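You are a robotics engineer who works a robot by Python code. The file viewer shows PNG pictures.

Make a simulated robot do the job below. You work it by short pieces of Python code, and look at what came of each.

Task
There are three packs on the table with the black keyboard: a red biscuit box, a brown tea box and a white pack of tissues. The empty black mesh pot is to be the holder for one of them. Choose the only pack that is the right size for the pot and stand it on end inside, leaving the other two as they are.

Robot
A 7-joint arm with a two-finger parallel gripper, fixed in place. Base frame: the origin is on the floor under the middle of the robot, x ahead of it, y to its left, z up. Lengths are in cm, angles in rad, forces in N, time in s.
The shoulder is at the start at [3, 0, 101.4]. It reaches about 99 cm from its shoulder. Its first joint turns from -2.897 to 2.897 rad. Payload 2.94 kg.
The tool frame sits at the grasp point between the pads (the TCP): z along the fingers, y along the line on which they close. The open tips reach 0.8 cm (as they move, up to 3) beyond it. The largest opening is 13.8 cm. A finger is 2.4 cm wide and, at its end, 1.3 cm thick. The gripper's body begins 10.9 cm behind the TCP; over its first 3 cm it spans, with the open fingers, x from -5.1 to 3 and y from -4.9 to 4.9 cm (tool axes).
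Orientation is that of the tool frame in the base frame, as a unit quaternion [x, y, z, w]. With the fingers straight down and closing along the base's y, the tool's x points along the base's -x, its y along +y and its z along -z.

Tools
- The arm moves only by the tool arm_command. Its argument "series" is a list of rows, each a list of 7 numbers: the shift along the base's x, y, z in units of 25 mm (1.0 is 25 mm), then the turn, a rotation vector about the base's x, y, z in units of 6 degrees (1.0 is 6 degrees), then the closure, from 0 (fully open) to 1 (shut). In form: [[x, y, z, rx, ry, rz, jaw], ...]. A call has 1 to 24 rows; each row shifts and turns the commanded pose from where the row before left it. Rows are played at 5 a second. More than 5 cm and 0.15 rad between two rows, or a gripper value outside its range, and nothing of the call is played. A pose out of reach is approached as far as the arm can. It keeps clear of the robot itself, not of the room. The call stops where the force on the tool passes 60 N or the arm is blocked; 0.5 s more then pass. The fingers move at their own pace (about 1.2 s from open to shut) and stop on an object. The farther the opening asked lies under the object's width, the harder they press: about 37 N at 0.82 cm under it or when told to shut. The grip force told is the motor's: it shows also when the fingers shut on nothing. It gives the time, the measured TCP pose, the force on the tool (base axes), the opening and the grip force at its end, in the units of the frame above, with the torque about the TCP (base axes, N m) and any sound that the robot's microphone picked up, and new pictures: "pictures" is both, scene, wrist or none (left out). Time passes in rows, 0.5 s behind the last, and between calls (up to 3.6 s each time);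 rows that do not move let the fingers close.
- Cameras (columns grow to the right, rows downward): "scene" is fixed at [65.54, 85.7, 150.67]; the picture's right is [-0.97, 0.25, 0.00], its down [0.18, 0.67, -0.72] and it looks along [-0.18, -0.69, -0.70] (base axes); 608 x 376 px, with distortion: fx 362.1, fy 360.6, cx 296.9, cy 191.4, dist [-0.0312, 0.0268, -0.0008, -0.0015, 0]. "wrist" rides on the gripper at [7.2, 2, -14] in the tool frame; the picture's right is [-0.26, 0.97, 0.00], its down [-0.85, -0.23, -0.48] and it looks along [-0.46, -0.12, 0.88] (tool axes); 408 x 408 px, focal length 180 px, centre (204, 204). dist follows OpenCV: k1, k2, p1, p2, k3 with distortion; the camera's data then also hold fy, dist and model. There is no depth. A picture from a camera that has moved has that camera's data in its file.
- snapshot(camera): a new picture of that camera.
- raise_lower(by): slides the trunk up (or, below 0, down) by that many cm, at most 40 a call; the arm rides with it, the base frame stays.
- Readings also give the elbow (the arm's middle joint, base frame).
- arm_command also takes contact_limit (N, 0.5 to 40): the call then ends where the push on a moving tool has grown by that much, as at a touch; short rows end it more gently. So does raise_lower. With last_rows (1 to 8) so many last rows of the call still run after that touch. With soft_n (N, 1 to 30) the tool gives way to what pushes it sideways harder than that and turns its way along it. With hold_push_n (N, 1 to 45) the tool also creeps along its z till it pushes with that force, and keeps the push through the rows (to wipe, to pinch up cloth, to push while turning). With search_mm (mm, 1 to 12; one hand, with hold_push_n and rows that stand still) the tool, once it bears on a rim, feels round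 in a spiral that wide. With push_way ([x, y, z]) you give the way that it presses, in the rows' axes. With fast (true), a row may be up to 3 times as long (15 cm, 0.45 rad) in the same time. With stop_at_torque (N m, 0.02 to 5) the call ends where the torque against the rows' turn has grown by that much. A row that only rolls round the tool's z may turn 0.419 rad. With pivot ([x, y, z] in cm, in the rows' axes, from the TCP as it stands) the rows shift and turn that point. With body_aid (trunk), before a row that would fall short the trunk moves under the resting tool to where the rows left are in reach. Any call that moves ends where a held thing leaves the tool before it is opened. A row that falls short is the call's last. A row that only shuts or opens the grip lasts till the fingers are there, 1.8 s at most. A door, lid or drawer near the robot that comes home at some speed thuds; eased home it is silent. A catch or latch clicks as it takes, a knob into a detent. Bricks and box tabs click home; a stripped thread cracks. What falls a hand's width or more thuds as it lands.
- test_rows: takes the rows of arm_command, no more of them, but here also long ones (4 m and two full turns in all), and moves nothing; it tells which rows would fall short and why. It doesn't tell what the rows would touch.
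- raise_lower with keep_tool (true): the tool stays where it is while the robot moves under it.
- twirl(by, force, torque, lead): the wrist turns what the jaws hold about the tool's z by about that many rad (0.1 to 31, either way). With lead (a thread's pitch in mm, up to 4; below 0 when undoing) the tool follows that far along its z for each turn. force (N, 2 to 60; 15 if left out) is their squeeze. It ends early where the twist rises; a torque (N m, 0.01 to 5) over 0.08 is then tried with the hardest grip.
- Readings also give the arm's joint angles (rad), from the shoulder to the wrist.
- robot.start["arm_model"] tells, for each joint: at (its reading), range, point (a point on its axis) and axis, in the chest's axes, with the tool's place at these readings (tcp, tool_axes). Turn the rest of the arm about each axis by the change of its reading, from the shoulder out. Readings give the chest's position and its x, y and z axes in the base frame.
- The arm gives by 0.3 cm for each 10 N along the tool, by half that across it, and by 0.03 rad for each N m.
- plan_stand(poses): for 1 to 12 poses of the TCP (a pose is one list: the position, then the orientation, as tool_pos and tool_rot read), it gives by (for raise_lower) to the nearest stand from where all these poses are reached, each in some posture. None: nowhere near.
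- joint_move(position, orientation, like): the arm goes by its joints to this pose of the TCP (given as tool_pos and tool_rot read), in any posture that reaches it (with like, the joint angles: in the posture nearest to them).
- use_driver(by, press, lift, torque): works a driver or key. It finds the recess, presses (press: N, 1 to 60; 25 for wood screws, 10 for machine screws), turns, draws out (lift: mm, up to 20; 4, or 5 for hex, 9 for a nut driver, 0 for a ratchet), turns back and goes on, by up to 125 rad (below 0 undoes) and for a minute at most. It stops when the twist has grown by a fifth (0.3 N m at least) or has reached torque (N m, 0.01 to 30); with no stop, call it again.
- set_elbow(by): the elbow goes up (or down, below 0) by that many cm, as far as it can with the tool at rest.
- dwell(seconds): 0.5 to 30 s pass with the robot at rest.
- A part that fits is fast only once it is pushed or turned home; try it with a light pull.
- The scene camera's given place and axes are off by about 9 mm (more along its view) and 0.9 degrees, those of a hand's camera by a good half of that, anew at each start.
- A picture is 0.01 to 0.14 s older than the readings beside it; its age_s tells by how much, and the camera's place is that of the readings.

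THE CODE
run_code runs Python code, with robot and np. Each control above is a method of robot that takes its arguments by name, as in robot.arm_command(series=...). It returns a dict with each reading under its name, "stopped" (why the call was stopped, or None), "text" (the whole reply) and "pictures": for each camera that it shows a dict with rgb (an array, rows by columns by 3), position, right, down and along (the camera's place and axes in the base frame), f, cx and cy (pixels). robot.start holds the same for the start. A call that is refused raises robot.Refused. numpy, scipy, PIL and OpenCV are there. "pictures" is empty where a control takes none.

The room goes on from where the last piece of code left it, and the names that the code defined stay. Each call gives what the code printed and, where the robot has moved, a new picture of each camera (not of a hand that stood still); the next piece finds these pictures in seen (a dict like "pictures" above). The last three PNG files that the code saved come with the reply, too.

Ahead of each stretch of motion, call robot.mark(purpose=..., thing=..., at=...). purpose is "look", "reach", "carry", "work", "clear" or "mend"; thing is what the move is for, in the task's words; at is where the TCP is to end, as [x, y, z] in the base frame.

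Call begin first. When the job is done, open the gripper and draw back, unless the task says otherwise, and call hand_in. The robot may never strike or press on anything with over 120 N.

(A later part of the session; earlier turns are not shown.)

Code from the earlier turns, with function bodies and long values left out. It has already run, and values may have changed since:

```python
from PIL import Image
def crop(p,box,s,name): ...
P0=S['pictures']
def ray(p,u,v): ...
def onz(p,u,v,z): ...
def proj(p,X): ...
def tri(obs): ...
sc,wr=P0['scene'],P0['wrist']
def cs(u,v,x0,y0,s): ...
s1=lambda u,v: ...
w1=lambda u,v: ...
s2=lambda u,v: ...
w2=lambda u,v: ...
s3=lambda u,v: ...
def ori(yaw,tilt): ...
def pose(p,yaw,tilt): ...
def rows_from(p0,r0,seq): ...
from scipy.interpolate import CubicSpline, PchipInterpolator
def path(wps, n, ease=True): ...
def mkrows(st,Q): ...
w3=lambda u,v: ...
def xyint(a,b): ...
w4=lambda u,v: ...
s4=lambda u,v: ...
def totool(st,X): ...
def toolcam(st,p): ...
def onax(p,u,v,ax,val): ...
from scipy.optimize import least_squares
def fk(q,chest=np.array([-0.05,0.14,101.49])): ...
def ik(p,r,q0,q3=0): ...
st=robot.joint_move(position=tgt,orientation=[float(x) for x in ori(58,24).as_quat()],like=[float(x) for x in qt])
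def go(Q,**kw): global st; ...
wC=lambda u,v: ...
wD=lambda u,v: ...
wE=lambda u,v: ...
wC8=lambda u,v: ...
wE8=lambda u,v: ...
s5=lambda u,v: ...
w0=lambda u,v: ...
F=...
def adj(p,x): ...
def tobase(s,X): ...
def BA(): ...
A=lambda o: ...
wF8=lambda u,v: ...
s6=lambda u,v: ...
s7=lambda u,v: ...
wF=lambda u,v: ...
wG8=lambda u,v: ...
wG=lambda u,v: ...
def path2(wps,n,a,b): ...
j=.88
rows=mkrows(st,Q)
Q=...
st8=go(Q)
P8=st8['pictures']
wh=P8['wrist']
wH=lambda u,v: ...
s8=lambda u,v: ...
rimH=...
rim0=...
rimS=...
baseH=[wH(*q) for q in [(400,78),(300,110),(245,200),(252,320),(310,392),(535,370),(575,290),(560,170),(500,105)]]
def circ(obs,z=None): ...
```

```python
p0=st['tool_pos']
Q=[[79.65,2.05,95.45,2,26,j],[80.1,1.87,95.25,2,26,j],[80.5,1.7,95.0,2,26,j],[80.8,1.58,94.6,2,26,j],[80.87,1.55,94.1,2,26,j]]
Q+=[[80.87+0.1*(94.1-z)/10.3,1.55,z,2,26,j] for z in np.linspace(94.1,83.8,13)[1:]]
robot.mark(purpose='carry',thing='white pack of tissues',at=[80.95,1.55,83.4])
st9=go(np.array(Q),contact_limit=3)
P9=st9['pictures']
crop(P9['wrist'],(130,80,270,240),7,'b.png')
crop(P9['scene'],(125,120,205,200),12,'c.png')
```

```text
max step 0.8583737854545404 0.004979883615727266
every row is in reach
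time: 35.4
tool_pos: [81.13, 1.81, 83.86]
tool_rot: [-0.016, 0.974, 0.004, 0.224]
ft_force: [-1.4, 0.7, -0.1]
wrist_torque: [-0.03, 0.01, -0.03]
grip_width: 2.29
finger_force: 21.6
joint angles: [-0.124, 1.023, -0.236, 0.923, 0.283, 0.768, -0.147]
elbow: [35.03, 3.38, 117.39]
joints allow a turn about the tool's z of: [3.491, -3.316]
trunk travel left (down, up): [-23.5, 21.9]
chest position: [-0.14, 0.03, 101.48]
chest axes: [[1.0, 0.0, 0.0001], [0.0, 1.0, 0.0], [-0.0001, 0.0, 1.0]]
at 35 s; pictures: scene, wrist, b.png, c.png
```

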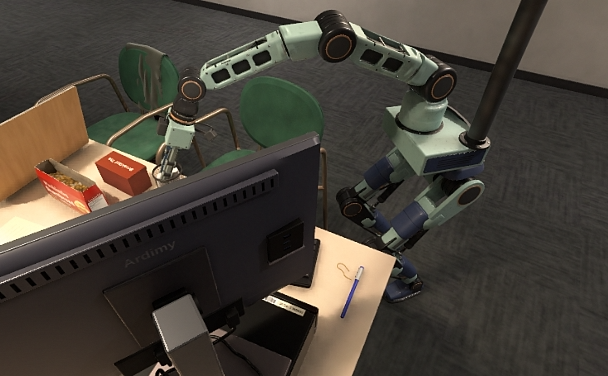

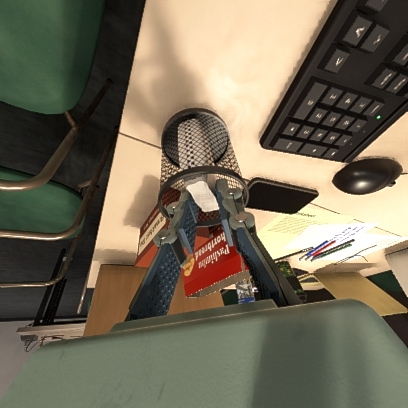

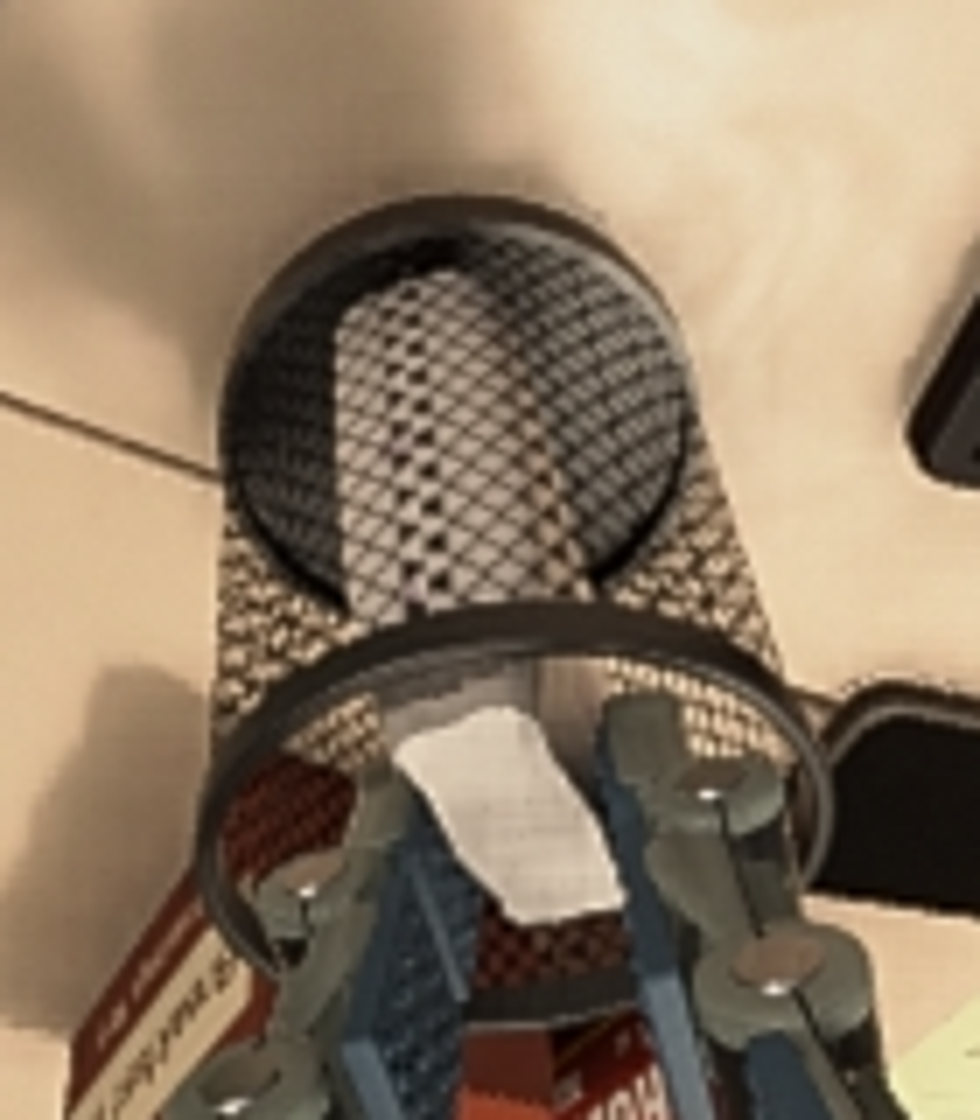

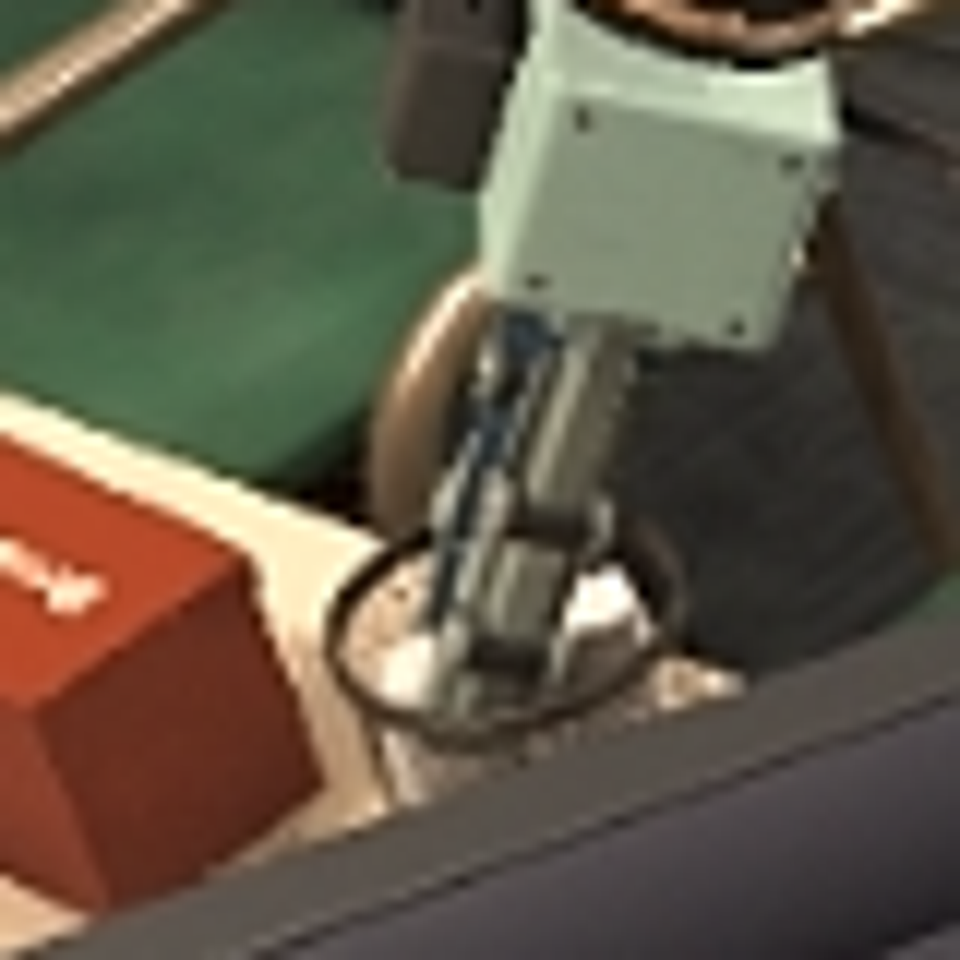

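```python
wi=P9['wrist'];wI=lambda u,v:(wi,*cs(u,v,130,80,7))
rimI=[wI(*q) for q in [(207,850),(230,770),(320,690),(430,645),(560,630),(700,662),(790,730),(826,810),(808,875),(540,1010),(260,960),(222,915)]]
baseI=[wI(*q) for q in [(460,205),(320,250),(228,400),(255,520),(330,597),(620,565),(688,430),(660,310),(570,228)]]
print(circ(rimI+rimH+rim0+rimS),circ(rimI,83.1),circ(baseI,73.8),toolcam(st,wi)['position'])
```

```text
(array([80.84,  1.63, 83.22,  3.97]), np.float64(0.12539201248919962)) (array([81.17,  1.71, 83.  ,  3.99]), np.float64(0.06876436868549096)) (array([81.37,  1.72, 83.  ,  4.09]), np.float64(0.06172365488324862)) [  7.34   1.92 -14.04]
at 35 s; pictures: none, as the robot has not moved
```

```python
robot.mark(purpose='carry',thing='white pack of tissues',at=[81.1,1.7,83.2])
rows=[[0,-0.012/2.5,-0.11/2.5,0,0,0,j]]*7
st=robot.arm_command(series=rows,contact_limit=2,pictures='both');print(st['text'])
P10=st['pictures']
crop(P10['wrist'],(130,80,270,240),7,'b.png')
crop(P10['scene'],(125,120,205,200),12,'c.png')
```

```text
time: 37.0
tool_pos: [81.01, 1.68, 83.56]
tool_rot: [-0.016, 0.974, 0.004, 0.224]
ft_force: [0.1, 0.8, 0.7]
wrist_torque: [0.02, -0.04, 0.03]
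grip_width: 2.29
finger_force: 22.9
joint angles: [-0.12, 1.025, -0.232, 0.929, 0.283, 0.759, -0.15]
elbow: [35.38, 3.18, 117.38]
joints allow a turn about the tool's z of: [3.491, -3.316]
trunk travel left (down, up): [-23.5, 21.9]
chest position: [-0.13, 0.03, 101.47]
chest axes: [[1.0, 0.0, 0.0], [0.0, 1.0, 0.0], [0.0, 0.0, 1.0]]
stopped in row 6: the force on the tool changed by as much as was asked; the commanded pose now lies on the row's line, as far along as the tool got
at 37 s; pictures: scene, wrist, b.png, c.png
```

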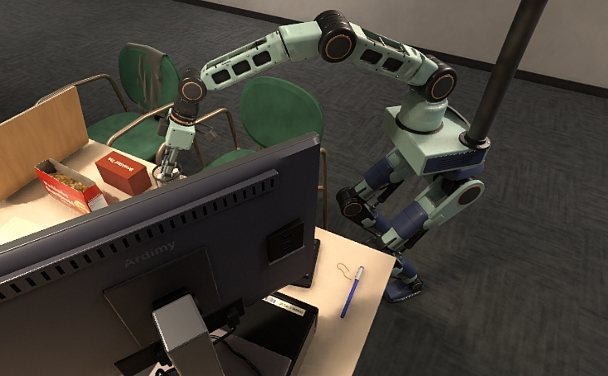

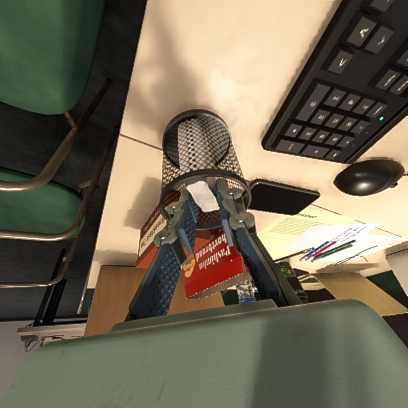

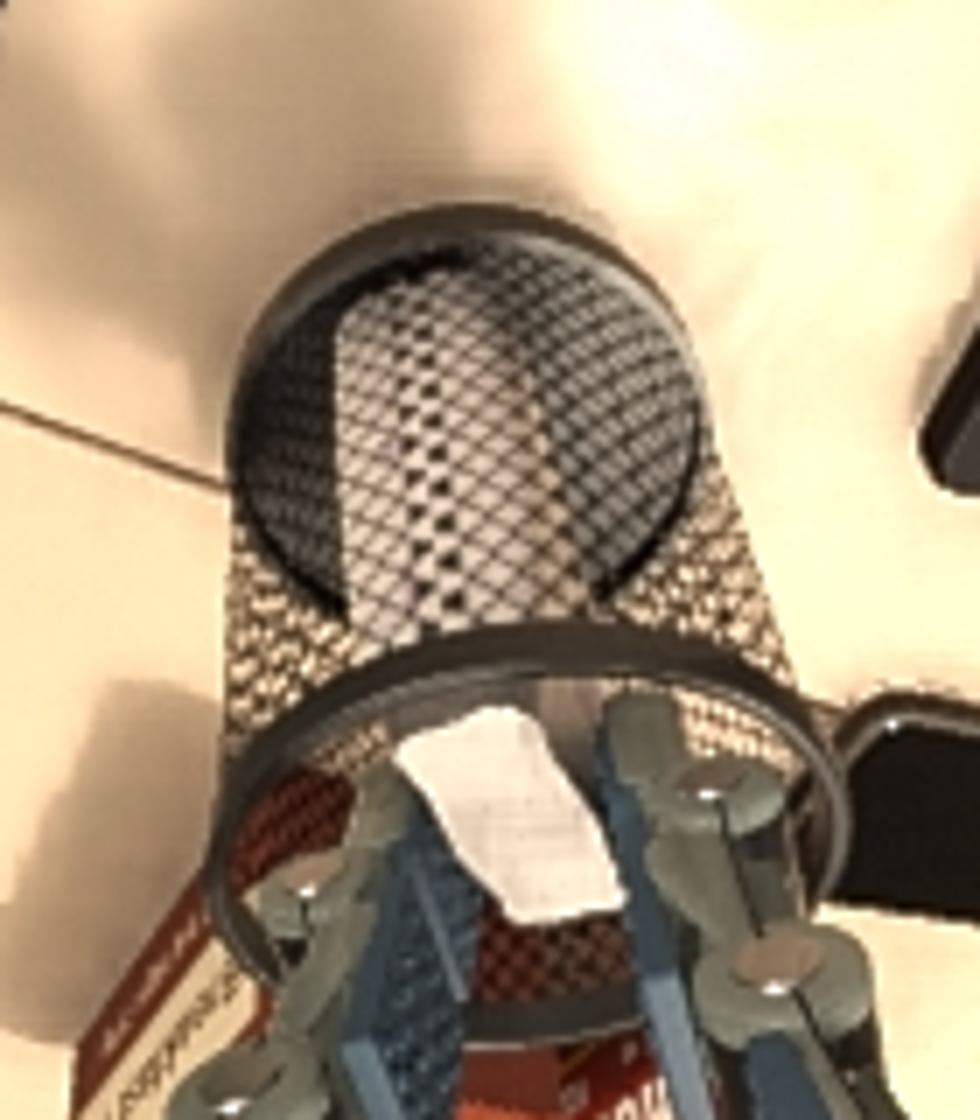

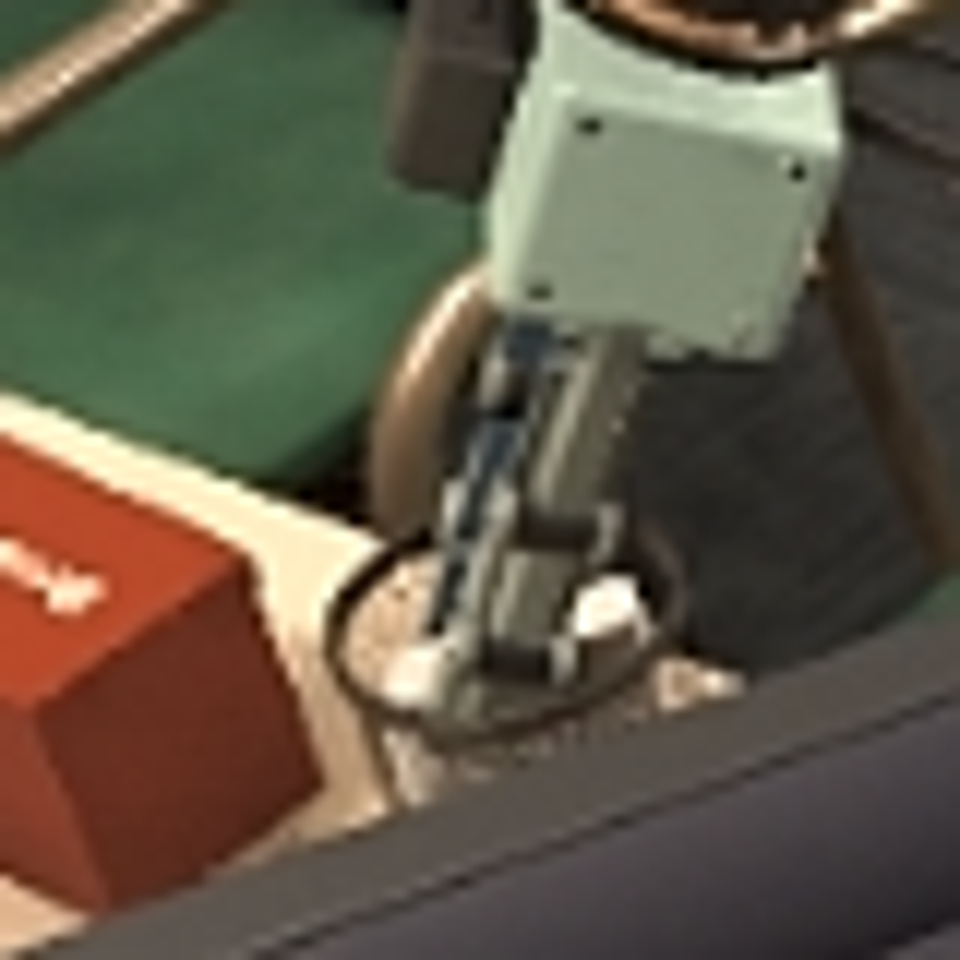

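```python
robot.mark(purpose='clear',thing='white pack of tissues',at=[75,1.7,98])
st=robot.arm_command(series=[[0,0,0,0,0,0,c] for c in(.835,.79)],pictures='both');print(st['text'])
P11=st['pictures']
crop(P11['wrist'],(130,80,270,240),7,'b.png')
```

```text
time: 37.9
tool_pos: [81.0, 1.68, 83.54]
tool_rot: [-0.016, 0.974, 0.004, 0.224]
ft_force: [-0.8, -0.8, 0.6]
mean force: [-0.1, 0.21, -0.17]
wrist_torque: [-0.01, 0.0, 0.03]
grip_width: 2.84
finger_force: 0.0
joint angles: [-0.12, 1.025, -0.232, 0.93, 0.283, 0.759, -0.15]
elbow: [35.38, 3.18, 117.38]
joints allow a turn about the tool's z of: [3.491, -3.316]
trunk travel left (down, up): [-23.5, 21.9]
chest position: [-0.13, 0.03, 101.47]
chest axes: [[1.0, 0.0, 0.0], [0.0, 1.0, 0.0], [0.0, 0.0, 1.0]]
at 38 s; pictures: scene, wrist, b.png
```

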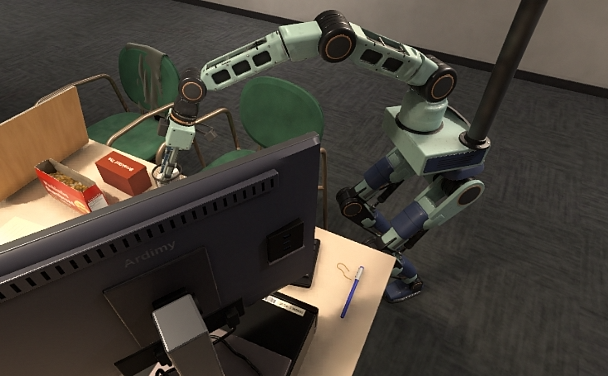

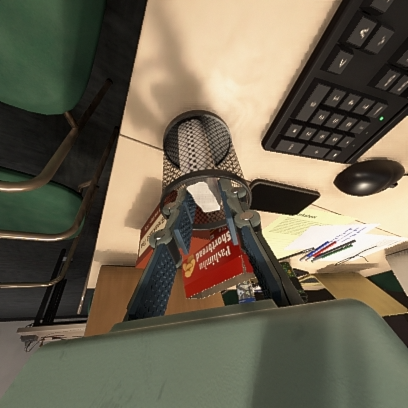

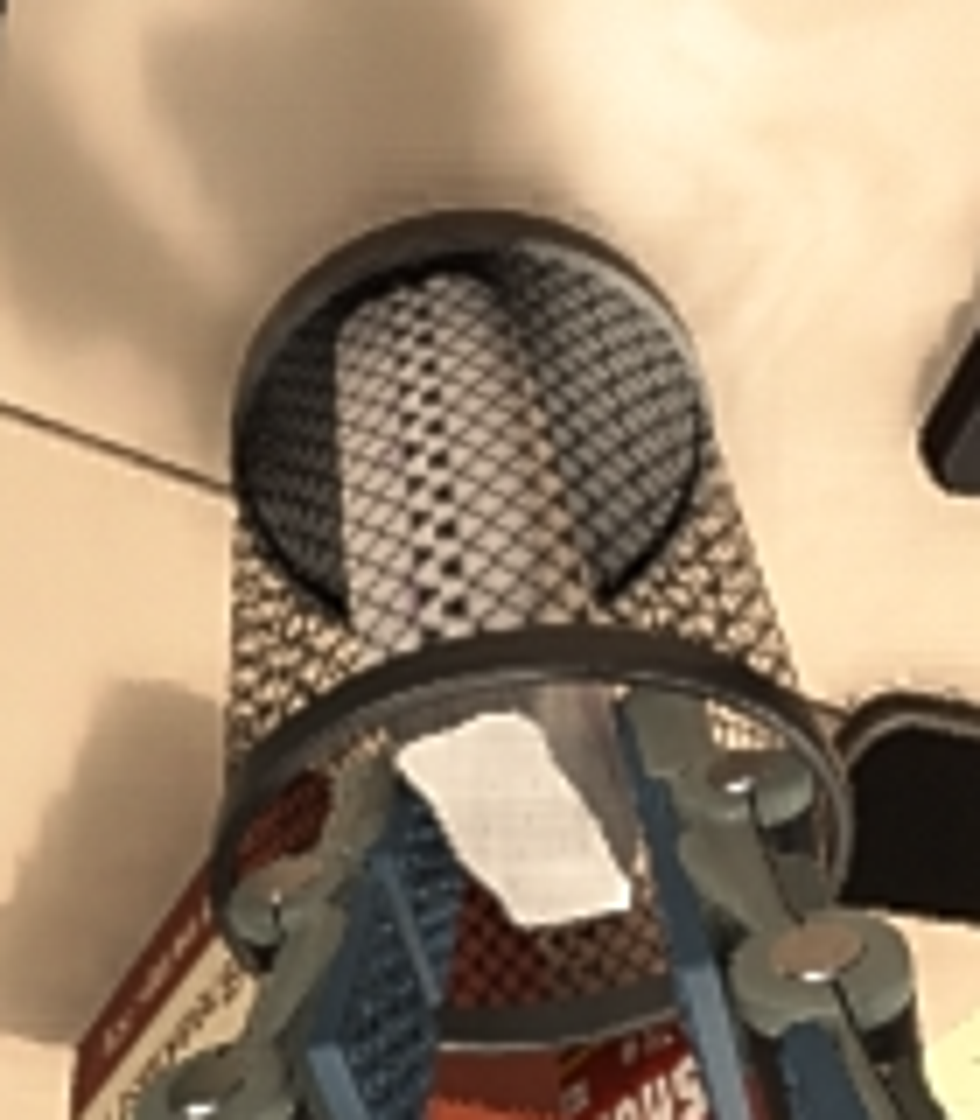

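```python
Q=[[81,1.68,83.85,.79],[80.97,1.68,84.45,.79],[80.9,1.68,85.3,.79],[80.75,1.68,86.4,.79],[80.55,1.68,87.8,.79],[80.1,1.68,89.5,.79],[79.3,1.68,91.5,.72],[78.2,1.68,93.6,.55],[77,1.68,95.5,.38],[75.9,1.68,97,.2],[75.2,1.68,97.8,.05],[75,1.68,98,0]]
st=go(np.array([q[:3]+[1.95,25.9,q[3]] for q in Q]))
PE=st['pictures']
crop(PE['wrist'],(120,70,270,230),7,'b.png')
a=Image.fromarray(np.vstack([P0['scene']['rgb'][130:225,20:200],PE['scene']['rgb'][130:225,20:200]]));a.resize((a.width*6,a.height*6),Image.BICUBIC).save('c.png')
```

```text
max step 2.370653918225932 0.0012142000569551519
every row is in reach
time: 40.5
tool_pos: [75.12, 1.51, 98.08]
tool_rot: [-0.018, 0.974, 0.006, 0.227]
ft_force: [-0.2, 0.0, -0.1]
wrist_torque: [0.0, 0.01, -0.03]
grip_width: 13.79
finger_force: 0.1
joint angles: [-0.157, 0.689, -0.253, 1.131, 0.236, 0.887, -0.148]
elbow: [28.27, 3.14, 127.34]
joints allow a turn about the tool's z of: [3.491, -3.316]
trunk travel left (down, up): [-23.5, 21.9]
chest position: [-0.13, 0.04, 101.47]
chest axes: [[1.0, 0.0, 0.0], [0.0, 1.0, -0.0001], [0.0, 0.0001, 1.0]]
at 41 s; pictures: scene, wrist, b.png, c.png
```

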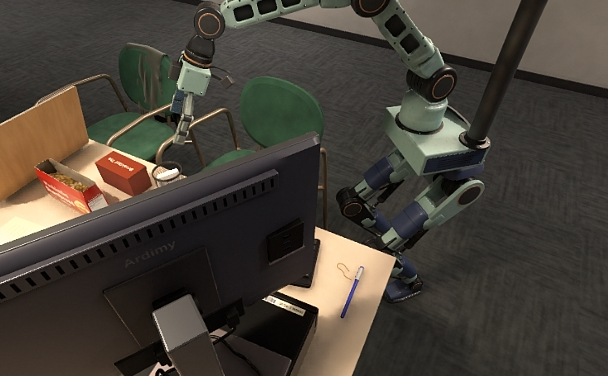

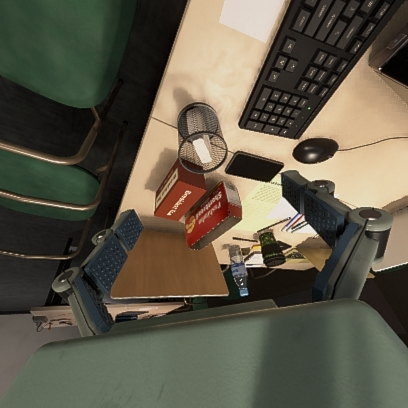

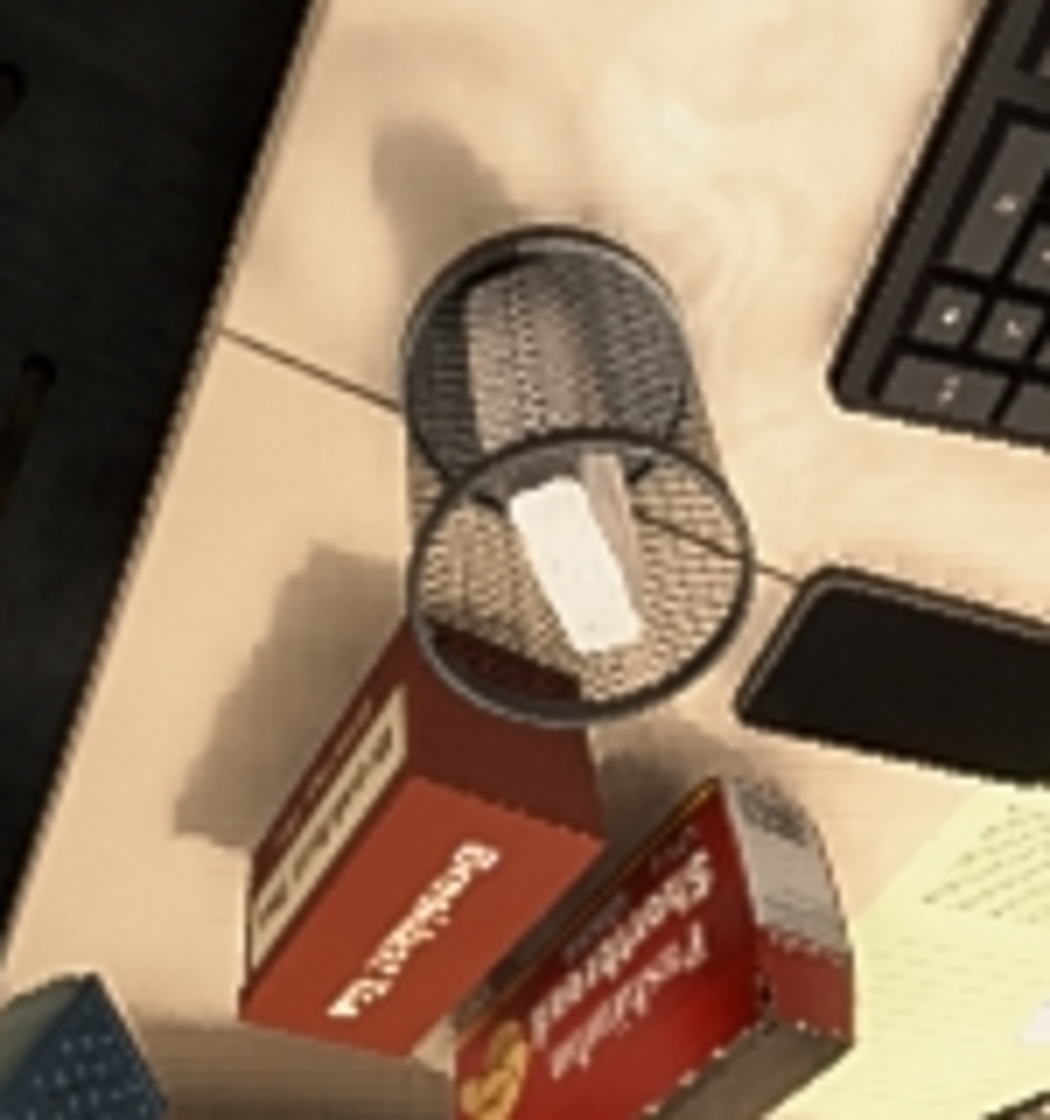

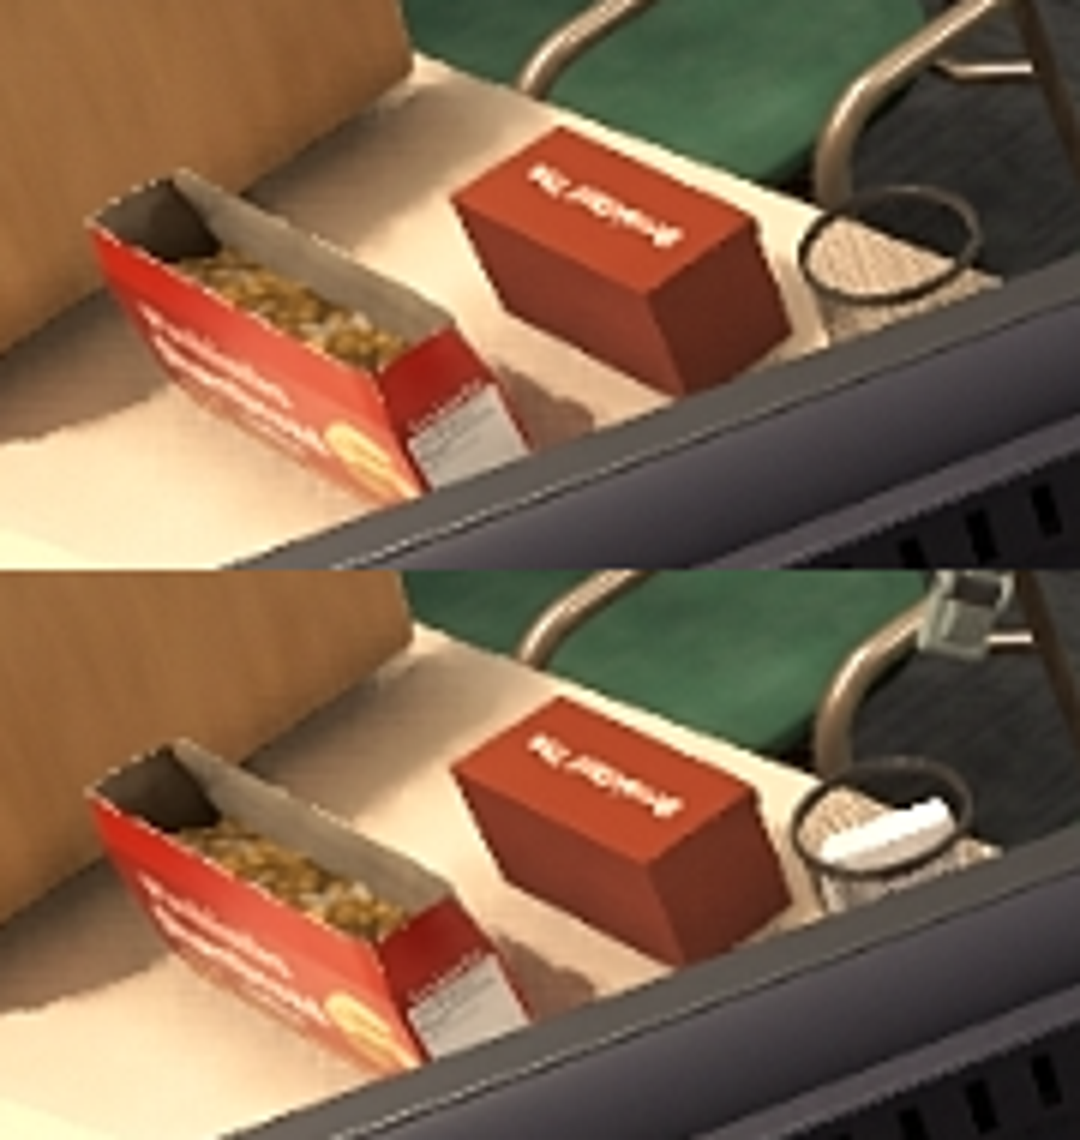

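Request:
hand_in()

```text
Handed in.
```

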